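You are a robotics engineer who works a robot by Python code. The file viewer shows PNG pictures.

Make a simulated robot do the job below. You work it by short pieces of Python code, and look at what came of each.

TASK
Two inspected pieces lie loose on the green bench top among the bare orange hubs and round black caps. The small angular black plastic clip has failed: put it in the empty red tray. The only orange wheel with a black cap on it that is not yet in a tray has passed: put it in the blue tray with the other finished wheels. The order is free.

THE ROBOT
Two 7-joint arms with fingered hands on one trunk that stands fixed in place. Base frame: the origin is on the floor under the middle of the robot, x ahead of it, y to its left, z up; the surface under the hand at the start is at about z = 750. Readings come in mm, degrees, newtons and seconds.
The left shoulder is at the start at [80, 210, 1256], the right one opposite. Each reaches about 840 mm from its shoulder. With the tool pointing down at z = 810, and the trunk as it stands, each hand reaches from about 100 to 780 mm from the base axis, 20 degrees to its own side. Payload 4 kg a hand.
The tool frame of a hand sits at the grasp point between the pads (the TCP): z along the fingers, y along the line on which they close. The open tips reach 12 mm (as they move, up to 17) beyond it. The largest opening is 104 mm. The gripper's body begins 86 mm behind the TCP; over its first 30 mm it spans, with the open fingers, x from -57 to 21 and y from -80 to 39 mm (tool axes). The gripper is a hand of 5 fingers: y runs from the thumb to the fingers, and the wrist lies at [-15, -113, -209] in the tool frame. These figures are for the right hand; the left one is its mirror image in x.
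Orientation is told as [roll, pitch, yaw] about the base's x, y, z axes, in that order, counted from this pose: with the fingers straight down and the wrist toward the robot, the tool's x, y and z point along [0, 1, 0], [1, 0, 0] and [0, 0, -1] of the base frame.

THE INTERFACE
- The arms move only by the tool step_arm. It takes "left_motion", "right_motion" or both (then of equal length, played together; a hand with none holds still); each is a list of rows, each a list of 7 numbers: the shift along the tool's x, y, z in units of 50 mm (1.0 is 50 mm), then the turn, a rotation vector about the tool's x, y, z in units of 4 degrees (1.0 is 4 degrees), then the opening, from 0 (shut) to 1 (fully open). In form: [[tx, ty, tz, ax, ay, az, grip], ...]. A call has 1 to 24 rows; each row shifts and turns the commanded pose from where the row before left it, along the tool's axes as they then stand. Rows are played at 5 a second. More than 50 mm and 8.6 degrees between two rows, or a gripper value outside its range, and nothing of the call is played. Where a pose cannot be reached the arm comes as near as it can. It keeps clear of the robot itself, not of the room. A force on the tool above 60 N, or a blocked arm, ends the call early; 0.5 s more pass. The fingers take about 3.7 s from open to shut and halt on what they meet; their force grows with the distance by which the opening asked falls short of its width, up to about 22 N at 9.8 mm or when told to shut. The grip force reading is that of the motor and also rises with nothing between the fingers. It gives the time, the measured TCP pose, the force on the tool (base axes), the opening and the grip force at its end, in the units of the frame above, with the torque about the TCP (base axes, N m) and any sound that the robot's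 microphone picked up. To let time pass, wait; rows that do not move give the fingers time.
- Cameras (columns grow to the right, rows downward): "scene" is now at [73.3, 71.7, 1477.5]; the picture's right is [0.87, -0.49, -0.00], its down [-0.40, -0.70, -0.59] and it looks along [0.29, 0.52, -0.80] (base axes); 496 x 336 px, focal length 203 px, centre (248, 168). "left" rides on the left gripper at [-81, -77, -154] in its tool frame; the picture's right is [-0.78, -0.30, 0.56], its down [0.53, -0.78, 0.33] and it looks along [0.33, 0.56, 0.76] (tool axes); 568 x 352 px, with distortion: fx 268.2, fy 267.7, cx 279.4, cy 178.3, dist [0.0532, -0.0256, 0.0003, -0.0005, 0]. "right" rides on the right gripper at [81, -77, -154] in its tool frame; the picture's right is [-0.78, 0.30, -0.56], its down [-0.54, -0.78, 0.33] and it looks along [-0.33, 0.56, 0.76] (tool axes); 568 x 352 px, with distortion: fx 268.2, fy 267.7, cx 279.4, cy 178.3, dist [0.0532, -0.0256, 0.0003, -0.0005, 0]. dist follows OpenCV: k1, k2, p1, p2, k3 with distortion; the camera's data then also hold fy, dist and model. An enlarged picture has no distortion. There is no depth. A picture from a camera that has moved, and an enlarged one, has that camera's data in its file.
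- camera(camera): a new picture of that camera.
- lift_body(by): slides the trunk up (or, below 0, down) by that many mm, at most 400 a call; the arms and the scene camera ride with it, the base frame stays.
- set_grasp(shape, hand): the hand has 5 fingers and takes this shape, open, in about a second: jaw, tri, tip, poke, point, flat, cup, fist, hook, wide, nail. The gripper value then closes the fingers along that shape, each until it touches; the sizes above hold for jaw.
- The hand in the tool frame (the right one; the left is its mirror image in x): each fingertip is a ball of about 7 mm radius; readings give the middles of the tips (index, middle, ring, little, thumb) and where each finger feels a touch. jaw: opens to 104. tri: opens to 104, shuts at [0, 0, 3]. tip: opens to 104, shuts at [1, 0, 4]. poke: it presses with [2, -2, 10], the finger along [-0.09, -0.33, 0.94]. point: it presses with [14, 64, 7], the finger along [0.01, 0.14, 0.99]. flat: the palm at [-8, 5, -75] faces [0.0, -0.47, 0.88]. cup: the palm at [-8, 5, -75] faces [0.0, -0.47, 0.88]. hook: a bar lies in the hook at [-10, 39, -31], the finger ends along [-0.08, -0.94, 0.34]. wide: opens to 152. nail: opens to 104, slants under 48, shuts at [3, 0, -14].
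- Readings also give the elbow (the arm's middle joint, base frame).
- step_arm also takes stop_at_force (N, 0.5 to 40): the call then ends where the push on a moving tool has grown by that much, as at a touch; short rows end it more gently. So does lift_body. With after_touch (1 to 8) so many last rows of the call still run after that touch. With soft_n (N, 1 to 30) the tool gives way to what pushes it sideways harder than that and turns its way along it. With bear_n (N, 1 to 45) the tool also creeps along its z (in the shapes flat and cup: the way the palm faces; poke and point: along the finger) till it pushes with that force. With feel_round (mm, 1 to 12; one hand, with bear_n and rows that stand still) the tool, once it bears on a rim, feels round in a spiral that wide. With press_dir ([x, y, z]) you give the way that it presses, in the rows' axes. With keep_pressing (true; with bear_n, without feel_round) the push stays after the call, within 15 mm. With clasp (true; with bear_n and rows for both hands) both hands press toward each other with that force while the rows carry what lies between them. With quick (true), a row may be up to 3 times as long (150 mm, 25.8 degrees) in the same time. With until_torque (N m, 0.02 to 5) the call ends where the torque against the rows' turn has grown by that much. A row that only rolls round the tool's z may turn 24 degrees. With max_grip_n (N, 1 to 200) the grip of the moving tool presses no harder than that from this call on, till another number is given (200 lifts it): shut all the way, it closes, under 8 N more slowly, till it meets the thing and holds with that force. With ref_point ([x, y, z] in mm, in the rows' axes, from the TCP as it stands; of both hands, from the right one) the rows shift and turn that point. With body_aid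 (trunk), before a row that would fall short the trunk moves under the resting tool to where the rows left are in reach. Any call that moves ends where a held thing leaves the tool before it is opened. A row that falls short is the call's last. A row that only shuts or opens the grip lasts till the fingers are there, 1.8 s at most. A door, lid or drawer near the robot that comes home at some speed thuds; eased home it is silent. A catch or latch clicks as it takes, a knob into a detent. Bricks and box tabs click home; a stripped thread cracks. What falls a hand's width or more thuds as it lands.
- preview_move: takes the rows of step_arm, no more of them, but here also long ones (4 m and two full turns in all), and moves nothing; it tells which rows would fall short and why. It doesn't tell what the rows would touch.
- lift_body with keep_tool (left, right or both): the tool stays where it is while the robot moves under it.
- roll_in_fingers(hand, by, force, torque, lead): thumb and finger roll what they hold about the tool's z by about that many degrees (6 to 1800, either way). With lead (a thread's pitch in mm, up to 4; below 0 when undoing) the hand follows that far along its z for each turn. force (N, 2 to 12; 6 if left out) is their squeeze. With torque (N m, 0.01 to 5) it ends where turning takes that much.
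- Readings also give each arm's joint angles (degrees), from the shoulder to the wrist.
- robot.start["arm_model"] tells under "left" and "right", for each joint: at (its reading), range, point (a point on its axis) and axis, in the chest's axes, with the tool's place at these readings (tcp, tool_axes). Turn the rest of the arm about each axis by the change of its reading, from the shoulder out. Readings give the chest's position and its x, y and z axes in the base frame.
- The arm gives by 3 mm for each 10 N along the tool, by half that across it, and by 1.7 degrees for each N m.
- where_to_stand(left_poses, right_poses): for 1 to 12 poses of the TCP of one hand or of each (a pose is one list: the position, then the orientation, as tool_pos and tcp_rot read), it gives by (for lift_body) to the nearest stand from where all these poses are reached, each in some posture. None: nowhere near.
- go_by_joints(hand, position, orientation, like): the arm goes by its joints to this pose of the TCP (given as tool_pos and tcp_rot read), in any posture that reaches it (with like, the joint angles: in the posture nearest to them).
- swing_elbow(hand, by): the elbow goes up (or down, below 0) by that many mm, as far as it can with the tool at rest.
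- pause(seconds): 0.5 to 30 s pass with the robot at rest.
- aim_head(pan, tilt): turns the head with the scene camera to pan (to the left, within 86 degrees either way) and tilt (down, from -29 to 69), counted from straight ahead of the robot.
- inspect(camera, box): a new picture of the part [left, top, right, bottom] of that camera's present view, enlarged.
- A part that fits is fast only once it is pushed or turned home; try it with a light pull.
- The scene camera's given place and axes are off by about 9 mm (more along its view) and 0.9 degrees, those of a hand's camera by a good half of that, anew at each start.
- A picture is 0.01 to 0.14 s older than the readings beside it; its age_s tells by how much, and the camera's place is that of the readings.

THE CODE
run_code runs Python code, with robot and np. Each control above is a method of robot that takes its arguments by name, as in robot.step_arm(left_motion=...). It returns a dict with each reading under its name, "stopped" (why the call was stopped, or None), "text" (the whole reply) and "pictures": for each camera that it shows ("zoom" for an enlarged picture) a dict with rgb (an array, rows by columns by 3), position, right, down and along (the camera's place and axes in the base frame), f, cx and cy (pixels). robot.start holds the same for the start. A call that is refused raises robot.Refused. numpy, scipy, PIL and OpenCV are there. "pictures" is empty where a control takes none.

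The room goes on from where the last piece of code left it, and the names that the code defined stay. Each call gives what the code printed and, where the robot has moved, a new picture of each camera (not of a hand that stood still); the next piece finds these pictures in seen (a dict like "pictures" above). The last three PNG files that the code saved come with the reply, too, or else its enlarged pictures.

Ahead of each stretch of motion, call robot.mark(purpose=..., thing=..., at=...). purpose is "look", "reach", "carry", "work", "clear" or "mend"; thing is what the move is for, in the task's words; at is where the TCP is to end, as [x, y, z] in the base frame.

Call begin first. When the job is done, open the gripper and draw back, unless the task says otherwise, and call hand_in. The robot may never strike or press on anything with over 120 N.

Request:
begin()

```text
The code runs in /workdir/runs/start0.
clock: 0.0
left_tool_pos: [292.0, 355.9, 968.6]
left_tcp_rot: [0.0, 0.2, 0.0]
left_ft_force: [-1.0, 0.0, 0.0]
left_ft_torque: [0.01, 0.01, 0.01]
left_grip_width: 103.8
left_grip_force: 0.1
left_shape: jaw
left_fingertips: [[-6.4, 57.9, 3.0], [10.6, 59.3, 3.9], [28.1, 59.6, 0.4], [43.5, 57.7, -18.5], [0.2, -59.4, 2.6]]
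left_joint angles: [-2.3, 2.5, 62.2, 133.1, 31.6, -110.7, -42.7]
left_elbow: [84.8, 192.5, 953.9]
right_tool_pos: [568.5, 14.9, 1050.5]
right_tcp_rot: [0.0, 0.2, 0.0]
right_ft_force: [0.2, -0.6, 0.4]
right_ft_torque: [0.0, -0.03, -0.02]
right_grip_width: 103.9
right_grip_force: 0.1
right_shape: jaw
right_fingertips: [[5.6, 57.8, 3.0], [-11.4, 59.0, 3.9], [-27.8, 59.2, -0.1], [-42.6, 56.7, -18.9], [0.1, -58.5, 2.8]]
right_joint angles: [-6.4, 56.0, -36.4, 81.8, 8.2, -99.5, 41.0]
right_elbow: [320.1, -195.0, 1069.5]
trunk travel left (down, up): [-631.0, 209.0]
chest position: [3.9, 0.4, 1255.2]
chest axes: [[1.0, 0.0, -0.0021], [0.0, 1.0, -0.0007], [0.0021, 0.0007, 1.0]]
head pan, tilt: [60.4, 53.5]
at 0 s; pictures: scene, right, left
```

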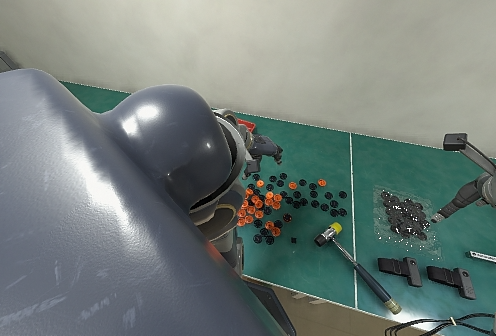

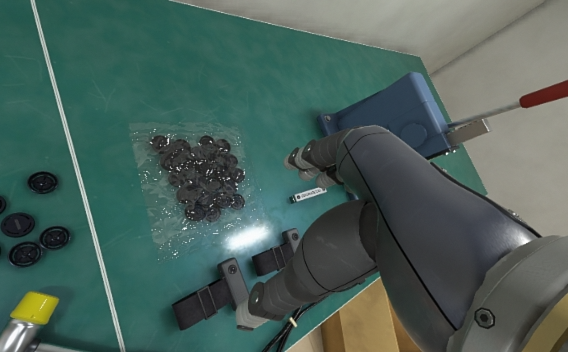

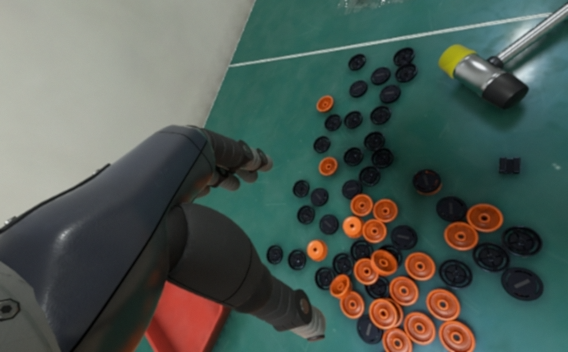

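```python
from PIL import Image
def save(p,name,scale=1):
    im=Image.fromarray(p['rgb'])
    if scale!=1: im=im.resize((im.width*scale,im.height*scale),Image.LANCZOS)
    im.save(name)
print(robot.start.keys())
for k,v in robot.start['pictures'].items():
    print(k,{a:b for a,b in v.items() if a!='rgb'})
r=robot.inspect(camera='left',box=[390,120,560,240]); z1=r['pictures']['zoom']; print(r['text']); print({a:b for a,b in z1.items() if a!='rgb'},z1['rgb'].shape)
r=robot.inspect(camera='scene',box=[225,150,365,260]); z2=r['pictures']['zoom']
r=robot.inspect(camera='left',box=[250,30,568,352]); z3=r['pictures']['zoom']
print(robot.start['arm_model'])
```

```text
dict_keys(['stopped', 'text', 'clock', 'left_tool_pos', 'left_tcp_rot', 'left_ft_force', 'left_ft_torque', 'left_grip_width', 'left_grip_force', 'left_shape', 'left_fingertips', 'left_joint angles', 'left_elbow', 'right_tool_pos', 'right_tcp_rot', 'right_ft_force', 'right_ft_torque', 'right_grip_width', 'right_grip_force', 'right_shape', 'right_fingertips', 'right_joint angles', 'right_elbow', 'trunk travel left (down, up)', 'chest position', 'chest axes', 'head pan, tilt', 'pictures', 'arm_model'])
scene {'position': array([  73.3,   71.7, 1477.5]), 'right': array([ 0.8696, -0.4938, -0.0015]), 'down': array([-0.3982, -0.6994, -0.5935]), 'along': array([ 0.292 ,  0.5167, -0.8048]), 'f': 203.4, 'cx': 248.0, 'cy': 168.0, 'age_s': 0.043}
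right {'position': array([ 491.3,   96.3, 1205.1]), 'right': array([ 0.2957, -0.7756,  0.5577]), 'down': array([-0.7768, -0.5349, -0.3321]), 'along': array([ 0.556 , -0.335 , -0.7607]), 'f': 268.2, 'cx': 279.4, 'cy': 178.3, 'fy': 267.7, 'dist': array([ 0.0532, -0.0256,  0.0003, -0.0005,  0.    ]), 'model': 'radial', 'age_s': 0.032}
left {'position': array([ 213.2,  274.6, 1123.9]), 'right': array([-0.2975, -0.776 , -0.5561]), 'down': array([-0.7769,  0.5353, -0.3313]), 'along': array([ 0.5548,  0.3335, -0.7622]), 'f': 268.2, 'cx': 279.4, 'cy': 178.3, 'fy': 267.7, 'dist': array([ 0.0532, -0.0256,  0.0003, -0.0005,  0.    ]), 'model': 'radial', 'age_s': 0.023}
2.95 times; it has an f, cx and cy of its own
{'position': array([ 213.2,  274.6, 1123.9]), 'right': array([-0.2975, -0.776 , -0.5561]), 'down': array([-0.7769,  0.5353, -0.3313]), 'along': array([ 0.5548,  0.3335, -0.7622]), 'f': 790.9, 'cx': -270.8, 'cy': 170.5, 'age_s': 0.023} (351, 568, 3)
{'left': {'at': [-2.3, 2.53, 62.23, 133.06, 31.58, -110.71, -42.67], 'range': [[-107.0, 107.0], [-66.0, 124.0], [-147.0, 147.0], [2.0, 147.0], [-164.0, 164.0], [-115.0, 115.0], [-172.0, 172.0]], 'point': [[77.2, 209.1, 70.4], [77.3, 209.1, 0.4], [81.5, 209.0, -89.5], [81.2, 191.5, -299.7], [105.8, 240.5, -218.4], [173.9, 369.6, -75.9], [216.2, 369.7, -131.7]], 'axis': [[-0.0021, -0.0007, 1.0], [-0.0401, -0.9992, -0.0008], [-0.0463, 0.0011, 0.9989], [0.8645, -0.501, 0.0406], [-0.3341, -0.6331, -0.6983], [0.5398, -0.7358, 0.4089], [-0.6046, -0.0009, 0.7965]], 'slides': [False, False, False, False, False, False, False], 'tcp': [288.1, 354.9, -284.8], 'tool_axes': [[0.0001, 1.0, 0.0012], [1.0, -0.0001, 0.0035], [0.0035, 0.0012, -1.0]]}, 'right': {'at': [-6.41, 55.99, -36.43, 81.8, 8.15, -99.51, 40.99], 'range': [[-107.0, 107.0], [-66.0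, 124.0], [-147.0, 147.0], [2.0, 147.0], [-164.0, 164.0], [-115.0, 115.0], [-172.0, 172.0]], 'point': [[77.2, -210.9, 70.1], [77.3, -210.9, 0.1], [151.6, -202.5, -50.1], [317.2, -195.8, -180.5], [349.3, -133.7, -111.7], [449.9, -1.8, 7.0], [492.2, -1.8, -48.7]], 'axis': [[0.0021, 0.0007, -1.0], [0.1117, -0.9937, -0.0005], [0.825, 0.093, -0.5575], [0.4188, -0.7628, 0.4926], [0.4932, 0.6466, 0.582], [0.5227, -0.755, 0.3959], [0.6043, 0.0006, -0.7967]], 'slides': [False, False, False, False, False, False, False], 'tcp': [564.0, 13.3, -201.8], 'tool_axes': [[-0.0002, 1.0, 0.0006], [1.0, 0.0002, 0.0031], [0.0031, 0.0006, -1.0]]}}
at 0 s; pictures: 002_zoom.png, 003_zoom.png, 004_zoom.png
```

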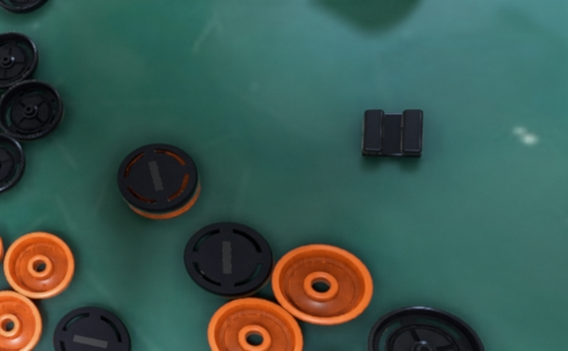

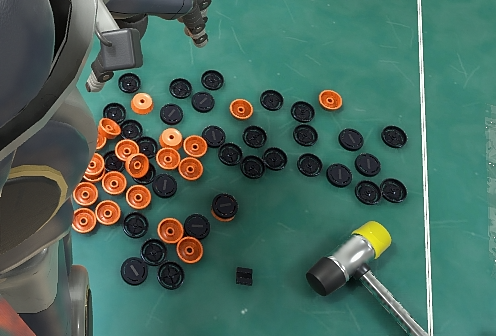

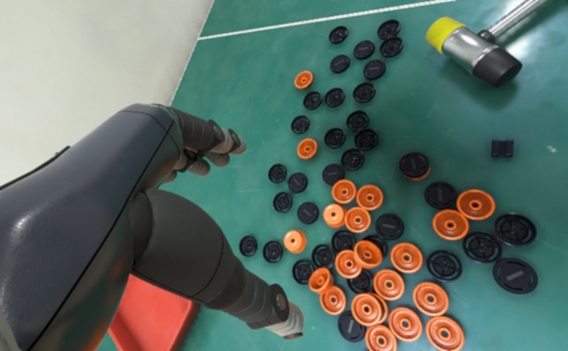

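```python
import cv2
def ray(p,u,v):
    if 'dist' in p:
        K=np.array([[p['f'],0,p['cx']],[0,p.get('fy',p['f']),p['cy']],[0,0,1.]])
        x,y=cv2.undistortPoints(np.array([[[u,v]]],float),K,np.array(p['dist'],float))[0,0]
    else:
        x,y=(u-p['cx'])/p['f'],(v-p['cy'])/p['f']
    d=np.array(p['along'])+x*np.array(p['right'])+y*np.array(p['down'])
    return np.array(p['position'],float),d/np.linalg.norm(d)
def onz(p,u,v,z=750):
    o,d=ray(p,u,v); return o+d*(z-o[2])/d[2]
def tri(*rs):
    A=np.zeros((3,3));b=np.zeros(3)
    for o,d in rs:
        M=np.eye(3)-np.outer(d,d);A+=M;b+=M@o
    x=np.linalg.solve(A,b)
    return x,[np.linalg.norm(np.cross(x-o,d)) for o,d in rs]
def proj(p,X):
    d=np.array(X,float)-p['position']; z=d@p['along']; x=d@p['right']/z; y=d@p['down']/z
    if 'dist' in p:
        k1,k2,p1,p2,k3=p['dist']; r2=x*x+y*y; s=1+k1*r2+k2*r2*r2
        x,y=x*s+2*p1*x*y+p2*(r2+2*x*x), y*s+p1*(r2+2*y*y)+2*p2*x*y
    return np.array([p['cx']+p['f']*x,p['cy']+p.get('fy',p['f'])*y])
np.set_printoptions(precision=1,suppress=True)
print('clip',tri(ray(z1,392,131),ray(z2,244,276)), onz(z1,392,131,757),onz(z2,244,276,757))
print('wheel',tri(ray(z1,157,177),ray(z2,225,205)), onz(z1,157,177,765),onz(z2,225,205,765))
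S=robot.start['pictures']
print('red',onz(S['left'],228,308,770),onz(S['left'],165,282,770),onz(S['scene'],254,124,770),onz(S['scene'],238,119,770))
za=robot.inspect(camera='scene',box=[190,85,300,165])['pictures']['zoom']
zb=robot.inspect(camera='scene',box=[0,30,170,150])['pictures']['zoom']
zc=robot.inspect(camera='left',box=[110,240,290,352])['pictures']['zoom']
```

```text
clip (array([309.1, 178.6, 785.3]), [np.float64(0.2904898385596898), np.float64(0.2904898385596177)]) [317.5 170.6 757. ] [318.4 183.  757. ]
wheel (array([330.1, 250.1, 806.1]), [np.float64(1.2687731184207258), np.float64(1.2687731184209305)]) [343.7 247.  765. ] [347.3 261.1 765. ]
red [317.1 594.1 770. ] [420.3 741.2 770. ] [495.6 755.1 770. ] [442.3 830.2 770. ]
at 0 s; pictures: 005_zoom.png, 006_zoom.png, 007_zoom.png
```

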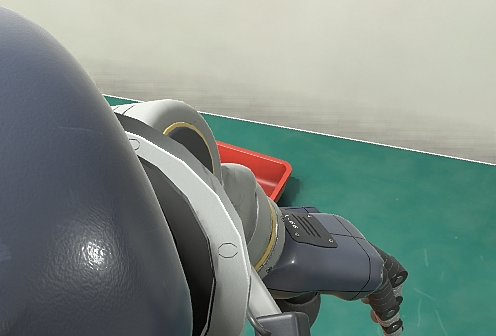

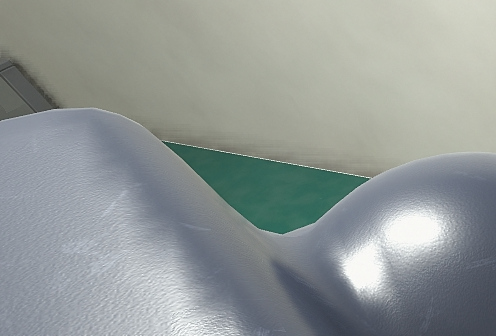

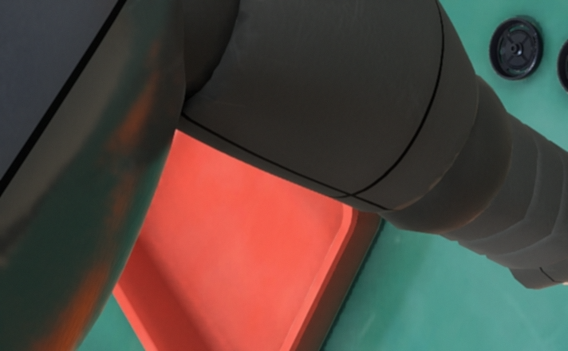

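```python
for n,uv in dict(f1=(245,276),f2=(356,310),f3=(430,333),b1=(60,82),b2=(351,132),b3=(440,148),hid1=(200,230),hid2=(180,150),hid3=(100,150)).items(): print(n,onz(S['scene'],*uv))
for n,uv in dict(l1=(37,5),l2=(122,350),mallet=(35,305),cap=(43,182),press=(390,120)).items(): print(n,onz(S['right'],*uv))
for n,uv in dict(l1=(231,66),l2=(560,13),mallet=(455,60),cap=(357,62),b1=(255,3),b2=(207,125)).items(): print(n,onz(S['left'],*uv))
za=robot.inspect(camera='right',box=[280,40,568,240])['pictures']['zoom']
zb=robot.inspect(camera='scene',box=[160,170,300,300])['pictures']['zoom']
zc=robot.inspect(camera='left',box=[480,145,540,185])['pictures']['zoom']
```

```text
f1 [117.3 170.8 750. ]
f2 [357.  -67.7 750. ]
f3 [ 495.4 -206.6  750. ]
b1 [-378.9 1742.5  750. ]
b2 [907.1 477.2 750. ]
b3 [1194.   187.8  750. ]
hid1 [ 47.8 381.8 750. ]
hid2 [108.6 791.4 750. ]
hid3 [-222.6  980.   750. ]
l1 [834.6 395.1 750. ]
l2 [456.5  16.4 750. ]
mallet [470.9 130.5 750. ]
cap [598.1 214.8 750. ]
press [1324.5 -433.1  750. ]
l1 [875.8 452.4 750. ]
l2 [451.   15.4 750. ]
mallet [481.6 123.  750. ]
cap [598.8 217.8 750. ]
b1 [1022.9  318.2  750. ]
b2 [751.8 572.3 750. ]
at 0 s; pictures: 008_zoom.png, 009_zoom.png, 010_zoom.png
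```

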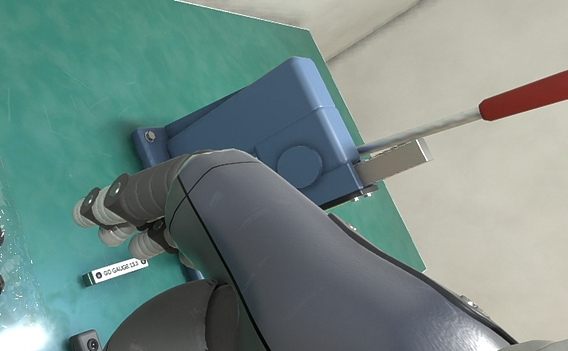

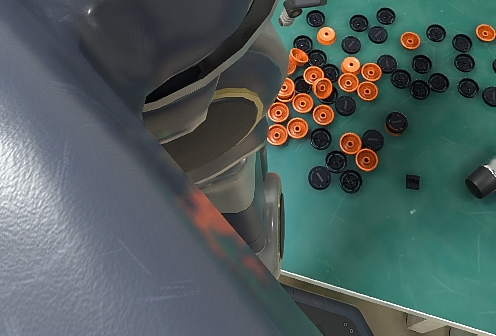

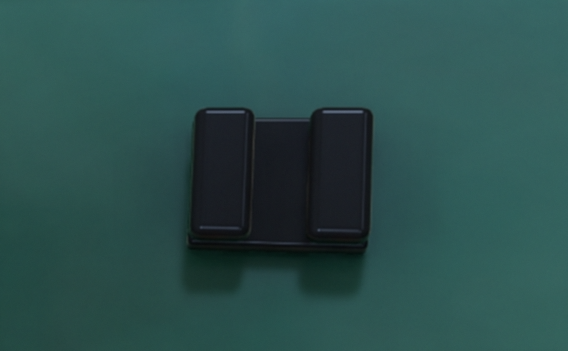

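```python
def zoom(cam,box): return robot.inspect(camera=cam,box=[int(round(b)) for b in box])['pictures']['zoom']
def bright(p,name,g=0.55,scale=2):
    a=(255*(p['rgb']/255.)**g).astype(np.uint8); im=Image.fromarray(a); im=im.resize((im.width*scale,im.height*scale),Image.BICUBIC); im.save(name)
zclip=zc
zs=zoom('scene',[280,230,308,250]); zw=zoom('left',[398,163,458,201])
bright(zclip,'a.png');bright(zs,'b.png');bright(zw,'c.png')
for uv in [(195,109),(373,109),(370,233),(190,231)]: print(onz(zclip,*uv,758))
for uv in [(187,249),(367,252)]: print(onz(zclip,*uv,750))
```

```text
[329.3 172.4 758. ]
[318.7 158.6 758. ]
[305.6 168.6 758. ]
[315.9 182.5 758. ]
[316.2 182.2 750. ]
[305.7 168.  750. ]
at 0 s; pictures: a.png, b.png, c.png
```

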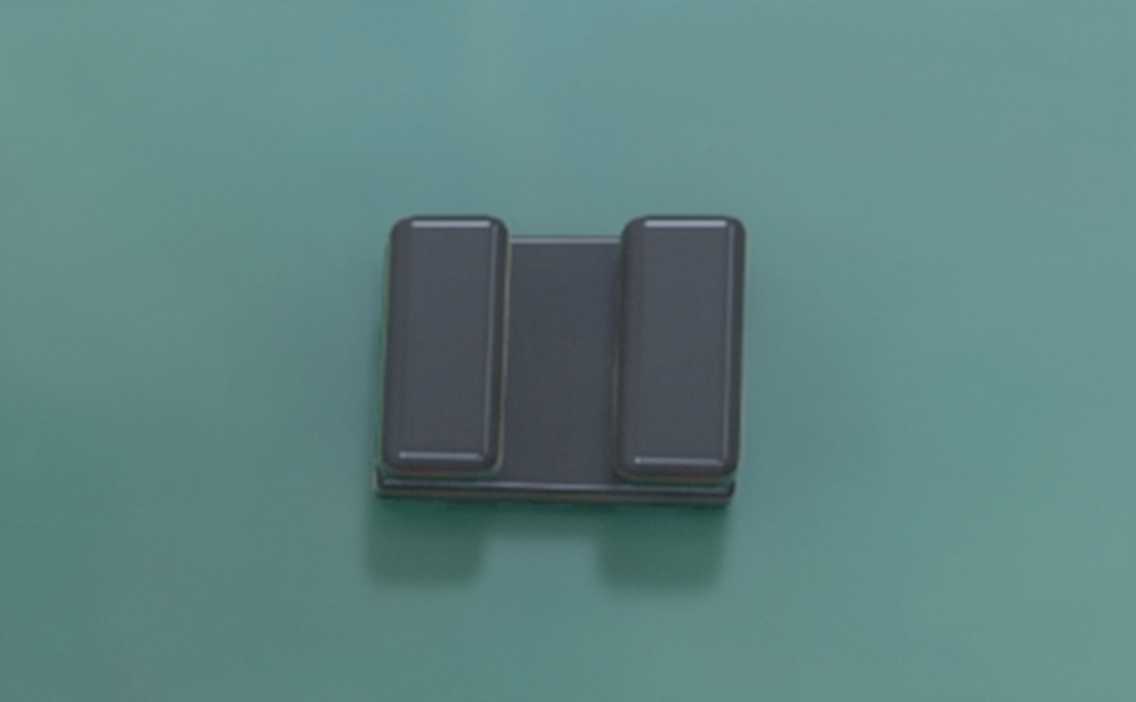

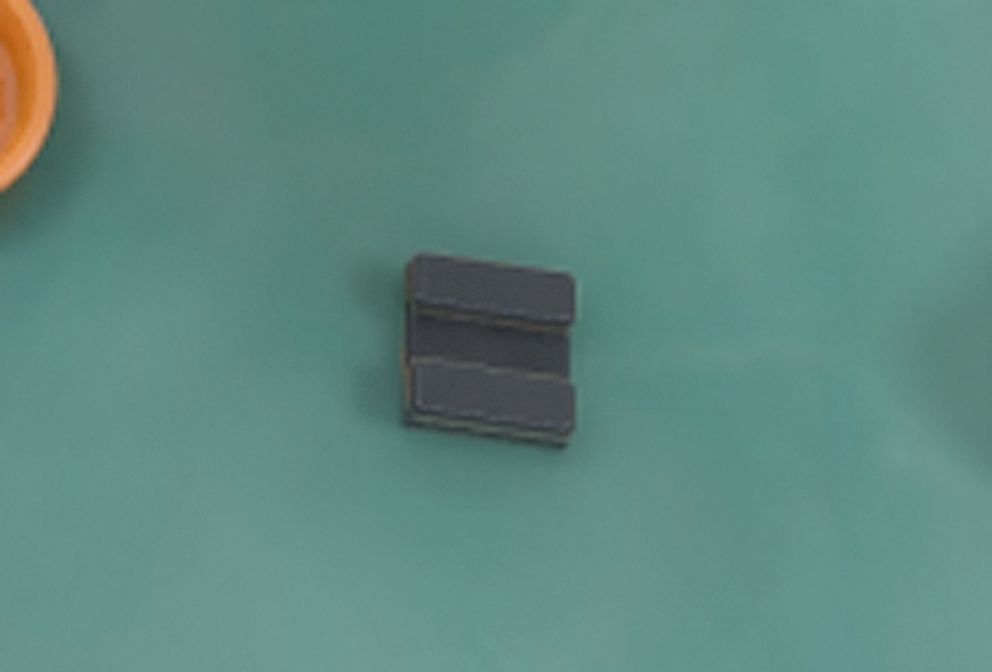

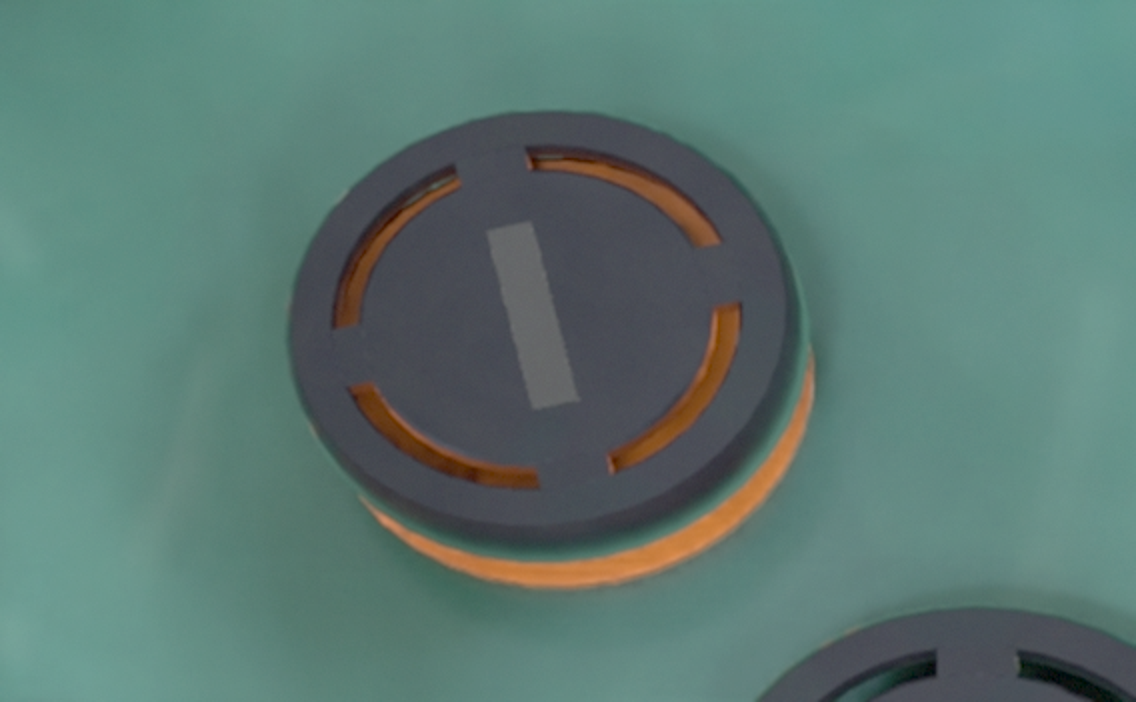

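```python
pts=np.array([onz(zw,u/2,v/2,765) for u,v in [(290,330),(545,111),(785,290),(540,527),(350,190),(720,170),(700,460),(370,470)]])
def circ(P):
    A=np.c_[2*P[:,0],2*P[:,1],np.ones(len(P))]; s=np.linalg.lstsq(A,(P[:,:2]**2).sum(1),rcond=None)[0]; return s[:2],np.sqrt(s[2]+s[0]**2+s[1]**2)
print(circ(pts))
for z in (750,753,756): 
    print(z,circ(np.array([onz(zw,u/2,v/2,z) for u,v in [(362,500),(450,565),(560,589),(700,550),(790,460),(815,380)]])))
for n,uv in dict(cap=(228,258),hub=(322,284),hub2=(255,336),hub3=(39,265),cap2=(30,110),cap3=(92,340),cap4=(425,350)).items(): print(n,onz(z1,*uv,756))
print('mallet',[onz(S['left'],*uv,765) for uv in [(445,60),(515,95)]])
# bench height from two hand cameras
zr=zoom('right',[0,160,120,280]); zl=zoom('left',[335,35,435,115])
bright(zr,'a.png',scale=1);bright(zl,'b.png',scale=1)
for yaw in (-38,0,52):
    print(yaw,robot.where_to_stand(left_poses=[[317,171,745,0,0,yaw],[317,171,850,0,0,yaw]])['text'])
for yaw in (0,30,52,80):
    print(yaw,robot.where_to_stand(left_poses=[[400,700,790,0,0,yaw],[400,700,870,0,0,yaw]])['text'])
```

```text
(array([344.6, 247.1]), np.float64(14.749720710330793))
750 (array([345., 247.]), np.float64(15.237751437303045))
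753 (array([344. , 247.2]), np.float64(15.115490794572993))
756 (array([342.9, 247.4]), np.float64(14.993230151853828))
cap [303.2 243.7 756. ]
hub [279.3 223.2 756. ]
hub2 [272.8 253.  756. ]
hub3 [337.8 308.3 756. ]
cap2 [407.6 273.6 756. ]
cap3 [298.3 305.8 756. ]
cap4 [245.6 211.5 756. ]
mallet [array([480.4, 136.4, 765. ]), array([382.1, 118.8, 765. ])]
-38 by: 0.0
0 by: 0.0
52 by: 0.0
0 by: -200.0
30 by: -200.0
52 by: -200.0
80 by: -200.0
at 0 s; pictures: scene, a.png, b.png
```

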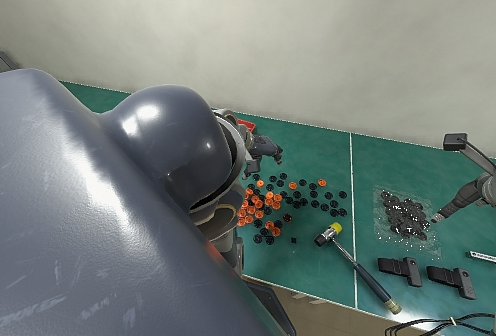

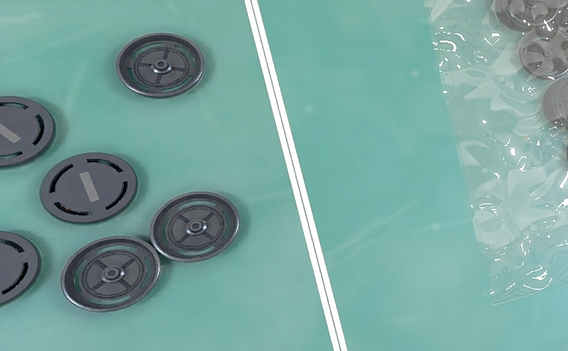

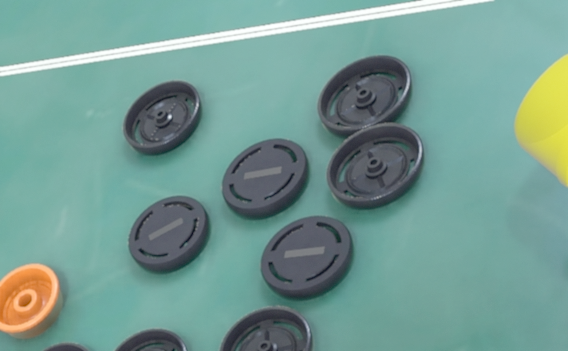

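```python
for a,b in [((161,64),(161,116)),((196,226),(363,94)),((113,273),(374,164)),((89,186),(263,173))]: print(tri(ray(zr,*a),ray(zl,*b)))
from scipy.spatial.transform import Rotation as Rot, Slerp
R0=np.array([[0,1,0],[1,0,0],[0,0,-1.]]).T
def Rof(rpy): return Rot.from_euler('xyz',rpy,degrees=True).as_matrix()@R0
last=robot.start
def rows_to(p0,rpy0,wps,step=40,ang=7.5):
    """wps: list of (pos,rpy,grip[,n])"""
    p=np.array(p0,float);R=Rof(rpy0);rows=[]
    for w in wps:
        p1=np.array(w[0],float);R1=Rof(w[1])
        rv=Rot.from_matrix(R.T@R1).as_rotvec()
        n=max(1,int(np.ceil(np.linalg.norm(p1-p)/step)),int(np.ceil(np.degrees(np.linalg.norm(rv))/ang)))
        if len(w)>3: n=max(n,w[3])
        d=(p1-p)/n
        for i in range(n):
            rows.append([float(x) for x in list(R.T@d/50)+list(np.degrees(rv)/n/4)+[w[2]]])
            R=R@Rot.from_rotvec(rv/n).as_matrix()
        p=p1
    return rows
def plan(wps,**k): return rows_to(last['left_tool_pos'],last['left_tcp_rot'],wps,**k)
for yaw in (-38,52):
    print(yaw,robot.preview_move(left_motion=plan([([317,171,830],[0,0,yaw],0.4),([317,171,745],[0,0,yaw],0.4)]))['text'])
for P in ([380,640,800],[380,640,860],[360,620,790],[200,600,800],[100,550,800]):
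  for o in ([0,0,52],[0,-15,52],[0,0,20],[0,0,-38]):
    print(P,o,robot.where_to_stand(left_poses=[P+o])['text'])
zt=zoom('left',[110,240,290,352]); zt2=zoom('scene',[225,105,275,139]); bright(zt,'a.png',g=1);bright(zt2,'b.png',g=1)
```

```text
(array([599.1, 216.6, 749.6]), [np.float64(1.6886054036103055), np.float64(1.6886054036101015)])
(array([544.1, 161.6, 750.1]), [np.float64(1.209277110421993), np.float64(1.2092771104219628)])
(array([515.7, 174.6, 748.7]), [np.float64(1.1959986066188948), np.float64(1.1959986066187827)])
(array([541.6, 203.1, 750.4]), [np.float64(1.3167197693929724), np.float64(1.3167197693931199)])
-38 every row is in reach
left fingertips at the last pose, as now bent (base frame): [[359.0, 130.0, 743.0], [370.0, 143.0, 742.0], [381.0, 156.0, 746.0], [388.0, 170.0, 765.0], [270.0, 207.0, 744.0]]
52 every row is in reach
left fingertips at the last pose, as now bent (base frame): [[357.0, 213.0, 743.0], [345.0, 224.0, 742.0], [332.0, 235.0, 746.0], [318.0, 242.0, 765.0], [281.0, 124.0, 744.0]]
[380, 640, 800] [0, 0, 52] by: 0.0
[380, 640, 800] [0, -15, 52] by: 0.0
[380, 640, 800] [0, 0, 20] by: -100.0
[380, 640, 800] [0, 0, -38] by: -200.0
[380, 640, 860] [0, 0, 52] by: 0.0
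[380, 640, 860] [0, -15, 52] by: 0.0
[380, 640, 860] [0, 0, 20] by: 0.0
[380, 640, 860] [0, 0, -38] by: -200.0
[360, 620, 790] [0, 0, 52] by: 0.0
[360, 620, 790] [0, -15, 52] by: 0.0
[360, 620, 790] [0, 0, 20] by: -100.0
[360, 620, 790] [0, 0, -38] by: -200.0
[200, 600, 800] [0, 0, 52] by: 0.0
[200, 600, 800] [0, -15, 52] by: 0.0
[200, 600, 800] [0, 0, 20] by: 0.0
[200, 600, 800] [0, 0, -38] by: -200.0
[100, 550, 800] [0, 0, 52] by: 0.0
[100, 550, 800] [0, -15, 52] by: 0.0
[100, 550, 800] [0, 0, 20] by: 0.0
[100, 550, 800] [0, 0, -38] by: -100.0
at 0 s; pictures: scene, a.png, b.png
```

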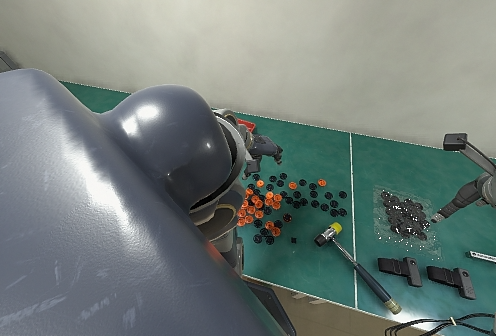

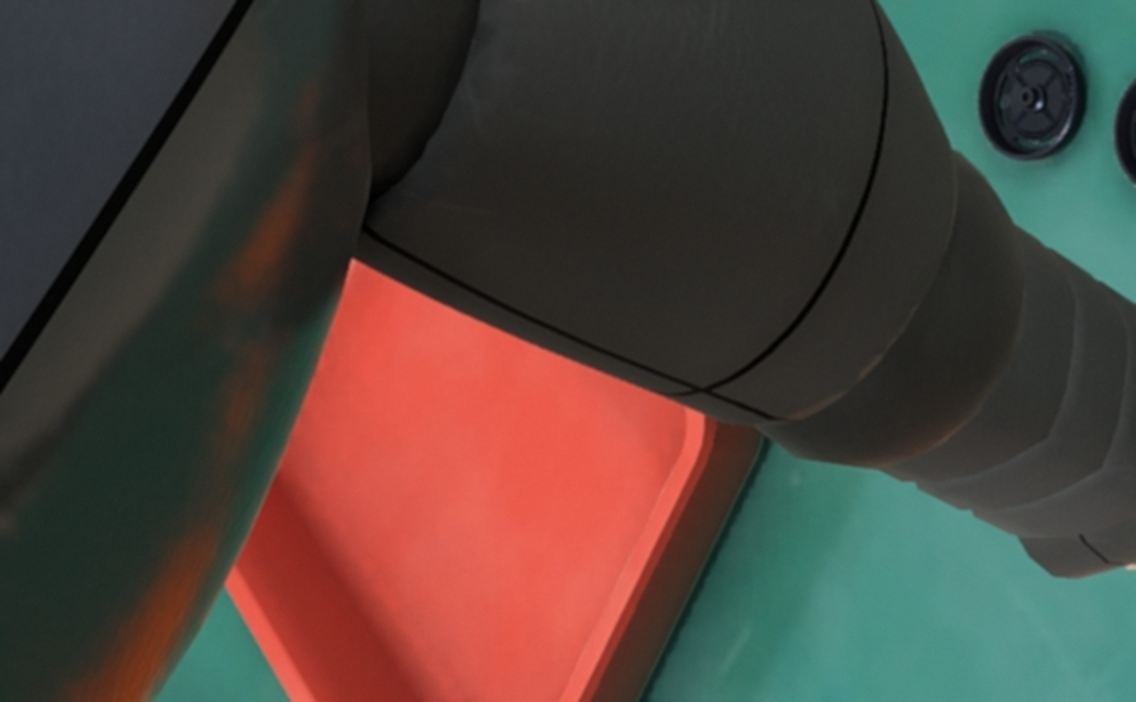

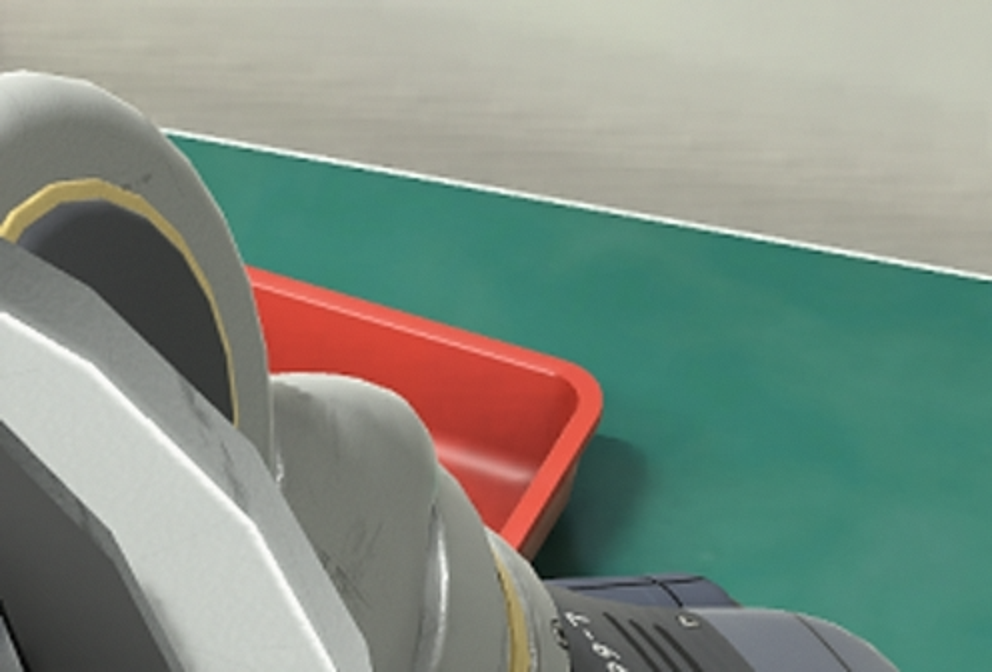

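```python
def show(r):
    global last
    last=r
    print('stopped',r['stopped'])
    for k in r:
        if k.startswith('left') or k in('clock','chest position') or 'sound' in k: print(k,r[k])
def tips(r=None):
    r=r or last
    return np.array(r['left_tool_pos'])+np.array(r['left_fingertips'])@Rof(r['left_tcp_rot']).T
robot.mark(purpose='reach',thing='small angular black plastic clip',at=[317,171,745])
r=robot.set_grasp(shape='nail',hand='left'); last=r
r=robot.step_arm(left_motion=plan([([315,185,830],[0,0,48],0.30,10),([316,172,790],[0,0,52],0.30,3)])); show(r)
print(r['text']); print(tips())
```

```text
stopped None
clock 4.6
left_tool_pos [316.2, 171.8, 792.2]
left_tcp_rot [-0.3, -0.5, 51.8]
left_ft_force [-0.2, 0.9, 0.6]
left_ft_torque [0.03, -0.02, -0.03]
left_grip_width 30.7
left_grip_force 0.2
left_shape nail
left_fingertips [[-2.0, 23.4, -12.9], [8.5, -3.7, -46.8], [24.9, -6.9, -55.4], [36.5, -8.1, -63.1], [-1.8, -23.0, -14.9]]
left_joint angles [-4.1, -19.7, -24.9, 108.1, -45.2, -83.5, 81.8]
left_elbow [-38.7, 226.6, 979.4]
left joints allow a turn about the tool's z of [170.0, -40.0]
chest position [3.6, -0.1, 1255.2]
clock: 4.6
left_tool_pos: [316.2, 171.8, 792.2]
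left_tcp_rot: [-0.3, -0.5, 51.8]
left_ft_force: [-0.2, 0.9, 0.6]
left_ft_torque: [0.03, -0.02, -0.03]
left_grip_width: 30.7
left_grip_force: 0.2
left_shape: nail
left_fingertips: [[-2.0, 23.4, -12.9], [8.5, -3.7, -46.8], [24.9, -6.9, -55.4], [36.5, -8.1, -63.1], [-1.8, -23.0, -14.9]]
left_joint angles: [-4.1, -19.7, -24.9, 108.1, -45.2, -83.5, 81.8]
left_elbow: [-38.7, 226.6, 979.4]
right_tool_pos: [568.5, 14.6, 1050.6]
right_tcp_rot: [-0.1, 0.2, 0.0]
right_ft_force: [-0.1, -0.7, -0.8]
right_ft_torque: [-0.02, -0.02, 0.04]
right_grip_width: 103.9
right_grip_force: 0.0
right_shape: jaw
right_fingertips: [[5.6, 57.8, 3.0], [-11.4, 59.0, 3.9], [-27.8, 59.2, -0.1], [-42.6, 56.7, -18.9], [0.1, -58.5, 2.8]]
right_joint angles: [-6.5, 56.1, -36.4, 81.7, 8.2, -99.5, 40.9]
right_elbow: [319.5, -196.9, 1075.5]
left joints allow a turn about the tool's z of: [170.0, -40.0]
trunk travel left (down, up): [-631.0, 209.0]
chest position: [3.6, -0.1, 1255.2]
chest axes: [[1.0, 0.0, -0.0019], [0.0, 1.0, -0.0003], [0.0019, 0.0003, 1.0]]
head pan, tilt: [60.4, 53.5]
[[332.1 188.9 805.3]
 [306.8 174.  838.9]
 [291.8 181.6 847.4]
 [281.9 187.8 855. ]
 [303.2 152.6 806.9]]
at 5 s; pictures: scene, left
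```

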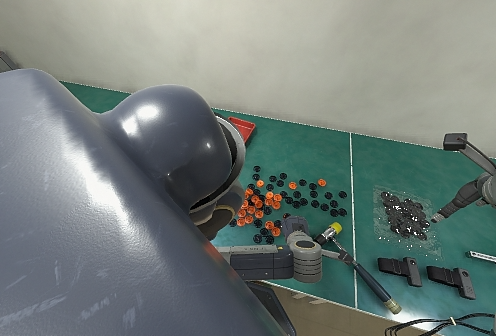

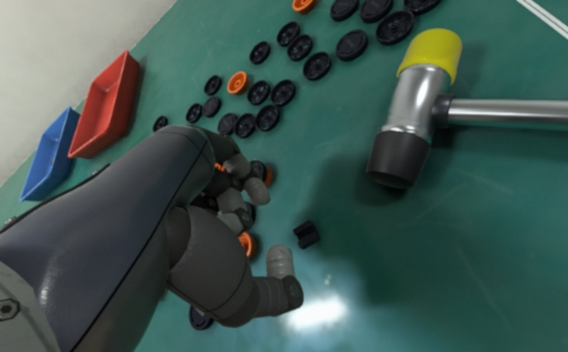

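```python
P1=dict(seen)
zc2=zoom('left',[276,215,336,253]); zt3=zoom('left',[0,40,200,210]); zt4=zoom('scene',[215,105,275,155])
bright(zc2,'a.png');bright(zt3,'b.png',g=.8);bright(zt4,'c.png',g=1)
print(proj(zc2,[317.4,170.5,758])*2)
```

```text
[545.9 327.9]
at 5 s; pictures: a.png, b.png, c.png
```

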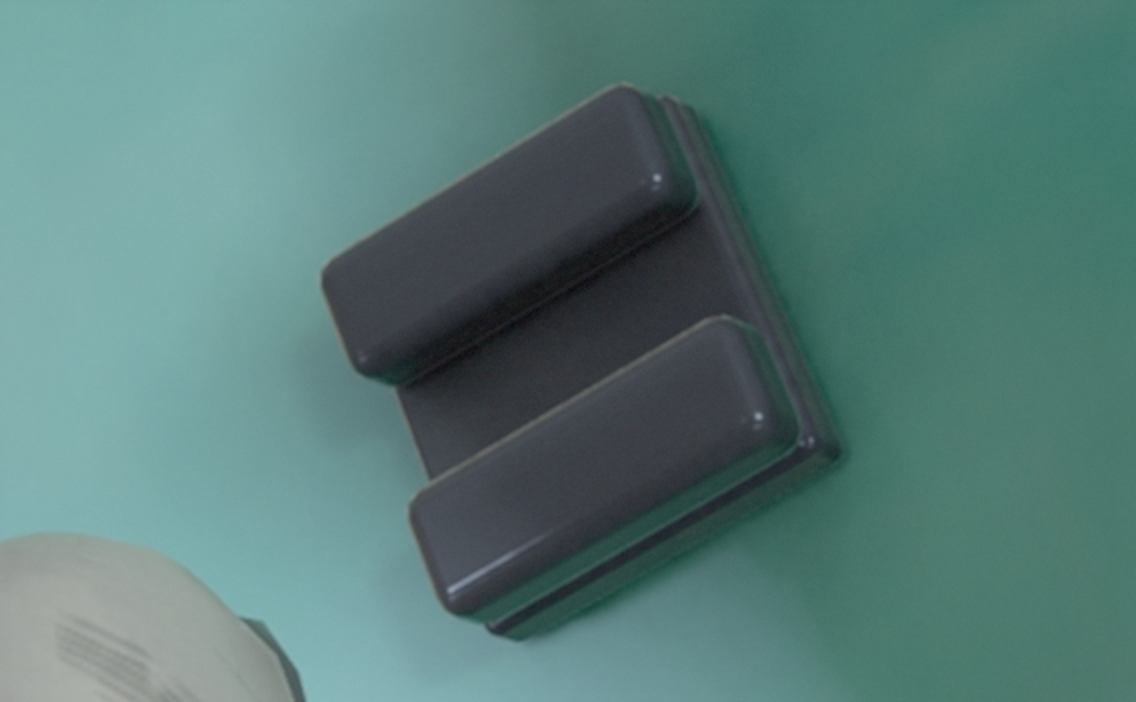

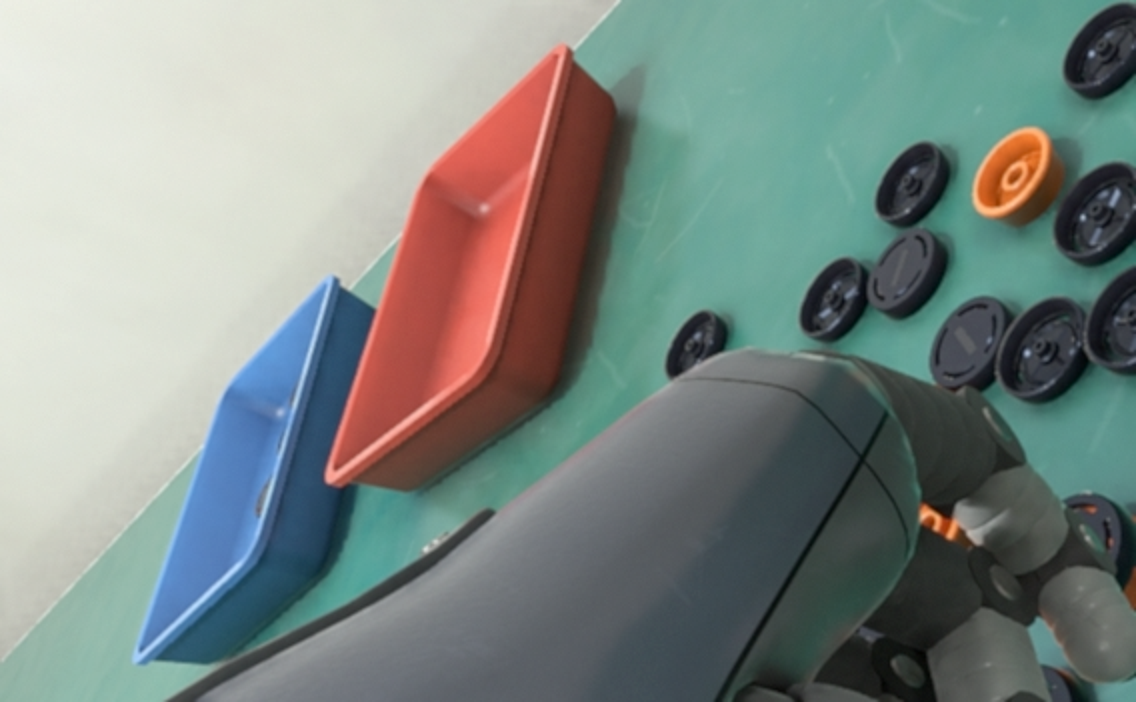

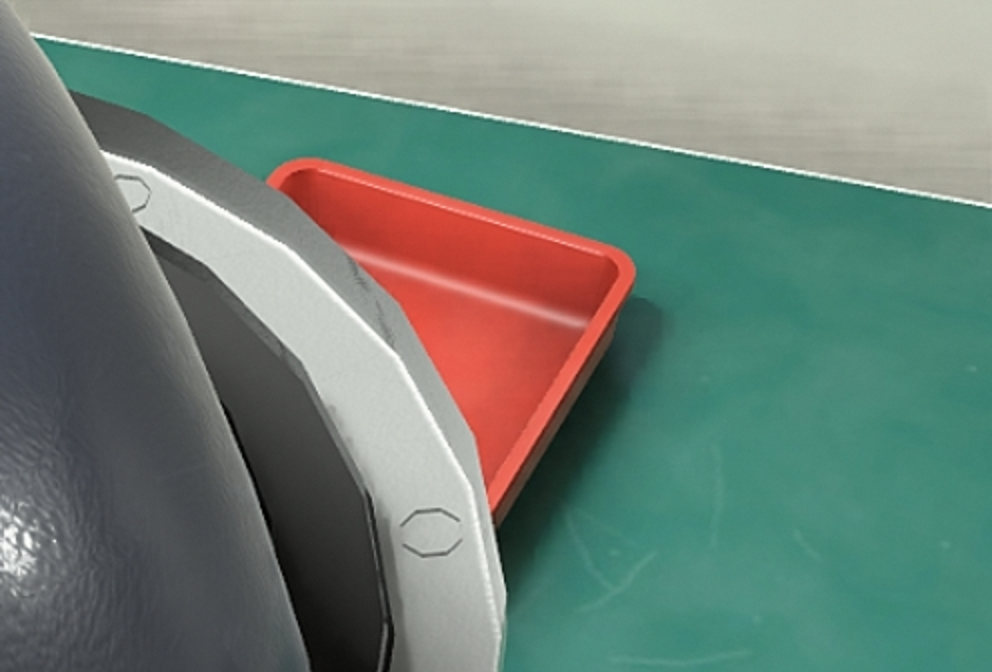

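```python
A=[(392,218),(745,218),(738,468),(382,462)]  # first view (2x)
B=[(318,268),(405,500),None,None]
# first view corners: (329,172),(319,159),(306,169),(316,182)
for uv in [(622,80),(318,268),(445,608),(772,425)]: print(onz(zc2,uv[0]/2,uv[1]/2,757))
for uv in [(848,455),(520,643),(695,108)]: print('base',onz(zc2,uv[0]/2,uv[1]/2,750))
for a,b in [((392,218),(622,80)),((382,462),(318,268)),((738,468),(445,608)),((745,218),(772,425))]:
    print(tri(ray(zclip,a[0]/2,a[1]/2),ray(zc2,b[0]/2,b[1]/2)))
print('red corners',tri(ray(zt3,568/2,43/2),ray(zt4,635/2,258/2)),tri(ray(zt3,422/2,178/2),ray(zt4,298/2,157/2)))
for z in (790,800):
    print(z,'red',[onz(zt3,u/2,v/2,z) for u,v in [(568,43),(422,178),(326,486),(490,372)]])
    print(z,'blue',[onz(zt3,u/2,v/2,z) for u,v in [(335,275),(225,388),(136,662),(255,560)]])
print('red base',[onz(zt3,u/2,v/2,750) for u,v in [(617,108),(552,398),(412,492)]])
print('blue base',[onz(zt3,u/2,v/2,750) for u,v in [(325,572),(215,662)]])
```

```text
[328.4 172.8 757. ]
[314.9 183.  757. ]
[304.8 169.8 757. ]
[318.2 159.3 757. ]
base [318.2 159.1 750. ]
base [304.3 169.7 750. ]
base [328.7 173.  750. ]
(array([328.8, 172.3, 758.3]), [np.float64(0.3721989249038873), np.float64(0.37219892490386686)])
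(array([315.4, 182.4, 758.2]), [np.float64(0.3816556901781027), np.float64(0.3816556901780378)])
(array([305.2, 168.9, 758.7]), [np.float64(0.191421561670866), np.float64(0.19142156167083432)])
(array([318.5, 158.7, 758.4]), [np.float64(0.20454270994211857), np.float64(0.20454270994213714)])
red corners (array([490.4, 740.9, 778.7]), [np.float64(4.631170712254275), np.float64(4.631170712254428)]) (array([402.5, 850.7, 781.8]), [np.float64(6.517342156897196), np.float64(6.517342156897136)])
790 red [array([473.9, 687.5, 790. ]), array([392.2, 798.1, 790. ]), array([237.8, 678.1, 790. ]), array([318.4, 563.2, 790. ])]
790 blue [array([325.1, 858.1, 790. ]), array([232.9, 957.3, 790. ]), array([ 97.9, 817.1, 790. ]), array([187.7, 718.7, 790. ])]
800 red [array([464.6, 647.4, 800. ]), array([388.2, 750.9, 800. ]), array([243.6, 638.5, 800. ]), array([319., 531., 800.])]
800 blue [array([325.3, 807.1, 800. ]), array([239.1, 899.9, 800. ]), array([112.6, 768.6, 800. ]), array([196.7, 676.6, 800. ])]
red base [array([467.6, 716.7, 750. ]), array([318.5, 606.6, 750. ]), array([244.9, 706.6, 750. ])]
blue base [array([182.4, 763.8, 750. ]), array([ 95.7, 856.6, 750. ])]
at 5 s; pictures: none, as the robot has not moved
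```

```python
r=robot.step_arm(left_motion=plan([([315.2,171.8,756],[0,0,52],0.30,2)])); show(r); print(tips()[[0,4]])
r=robot.step_arm(left_motion=plan([([315.2,171.8,739],[0,0,52],0.30,7)]),stop_at_force=3); show(r); print(tips()[[0,4]])
zz=zoom('left',[220,130,360,250])
```

```text
stopped None
clock 5.4
left_tool_pos [315.5, 171.6, 753.1]
left_tcp_rot [0.3, 0.2, 52.4]
left_ft_force [-0.2, -0.3, -1.0]
left_ft_torque [0.01, 0.01, 0.02]
left_grip_width 30.7
left_grip_force 0.1
left_shape nail
left_fingertips [[-2.0, 23.4, -12.9], [8.5, -3.7, -46.8], [24.9, -6.9, -55.4], [36.5, -8.1, -63.1], [-1.8, -23.0, -14.9]]
left_joint angles [-3.5, -19.1, -24.1, 101.0, -44.8, -78.9, 85.5]
left_elbow [-34.7, 224.3, 975.0]
left joints allow a turn about the tool's z of [170.0, -50.0]
chest position [3.7, -0.1, 1255.2]
[[331.4 188.9 765.9]
 [303.  152.3 768.1]]
stopped stopped in row 7 (left hand): the force on the tool changed by as much as was asked; the commanded pose now lies on the row's line, as far along as the tool got
clock 7.6
left_tool_pos [314.9, 171.4, 744.8]
left_tcp_rot [-0.2, 0.2, 51.8]
left_ft_force [0.5, 0.1, 0.3]
left_ft_torque [0.04, -0.02, 0.01]
left_grip_width 30.5
left_grip_force 0.0
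left_shape nail
left_fingertips [[-2.0, 23.4, -12.9], [8.5, -3.7, -46.8], [24.9, -6.9, -55.4], [36.5, -8.1, -63.1], [-1.8, -23.0, -14.9]]
left_touch [[-6.2, 19.2, -5.9], None, None, None, None]
left_joint angles [-3.6, -19.7, -23.2, 99.5, -44.9, -76.1, 86.2]
left_elbow [-35.4, 225.2, 975.8]
left joints allow a turn about the tool's z of [170.0, -60.0]
chest position [3.6, -0.1, 1255.2]
[[330.9 188.6 757.6]
 [302.1 152.3 759.8]]
at 8 s; pictures: scene, left, 056_zoom.png
```

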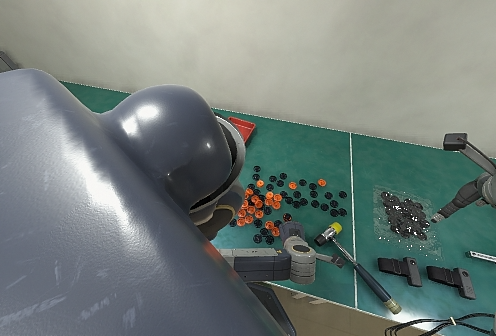

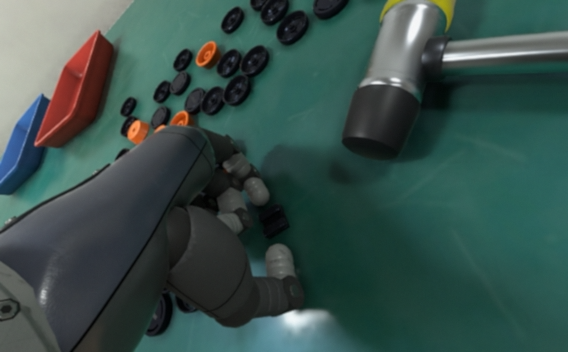

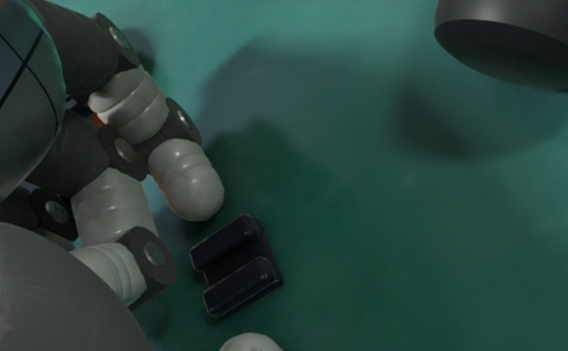

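```python
r=robot.step_arm(left_motion=[[0,0,0,0,0,0,0]]*2,max_grip_n=5,bear_n=3); show(r); print(tips()[[0,4]]); print(r['text'][:300])
zz=zoom('left',[220,150,360,270])
```

```text
stopped None
clock 9.6
left_tool_pos [315.1, 171.6, 744.0]
left_tcp_rot [-0.2, 0.1, 51.8]
left_ft_force [-0.6, 0.1, 3.2]
left_mean force [0.18, 0.41, 3.59]
left_ft_torque [0.0, -0.03, 0.0]
left_grip_width 12.1
left_grip_force 5.4
left_shape nail
left_fingertips [[-2.9, 13.3, -12.5], [9.1, -3.0, -56.1], [25.2, -7.1, -62.6], [36.0, -7.5, -68.4], [-3.4, -15.8, -14.9]]
left_touch [[-1.5, 9.6, -9.4], None, None, None, [-2.2, -9.4, -12.4]]
left_joint angles [-3.6, -19.6, -23.3, 99.4, -45.1, -76.1, 86.4]
left_elbow [-37.8, 227.0, 980.1]
left joints allow a turn about the tool's z of [170.0, -60.0]
chest position [2.2, 1.1, 1256.1]
[[325.6 180.3 756.5]
 [308.  157.1 758.9]]
clock: 9.6
left_tool_pos: [315.1, 171.6, 744.0]
left_tcp_rot: [-0.2, 0.1, 51.8]
left_ft_force: [-0.6, 0.1, 3.2]
left_mean force: [0.18, 0.41, 3.59]
left_ft_torque: [0.0, -0.03, 0.0]
left_grip_width: 12.1
left_grip_force: 5.4
left_shape: nail
left_fingertips: [[-2.9, 13.3, -12.5], [9.1, -3.0, -56.1],
at 10 s; pictures: scene, left, 059_zoom.png
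```

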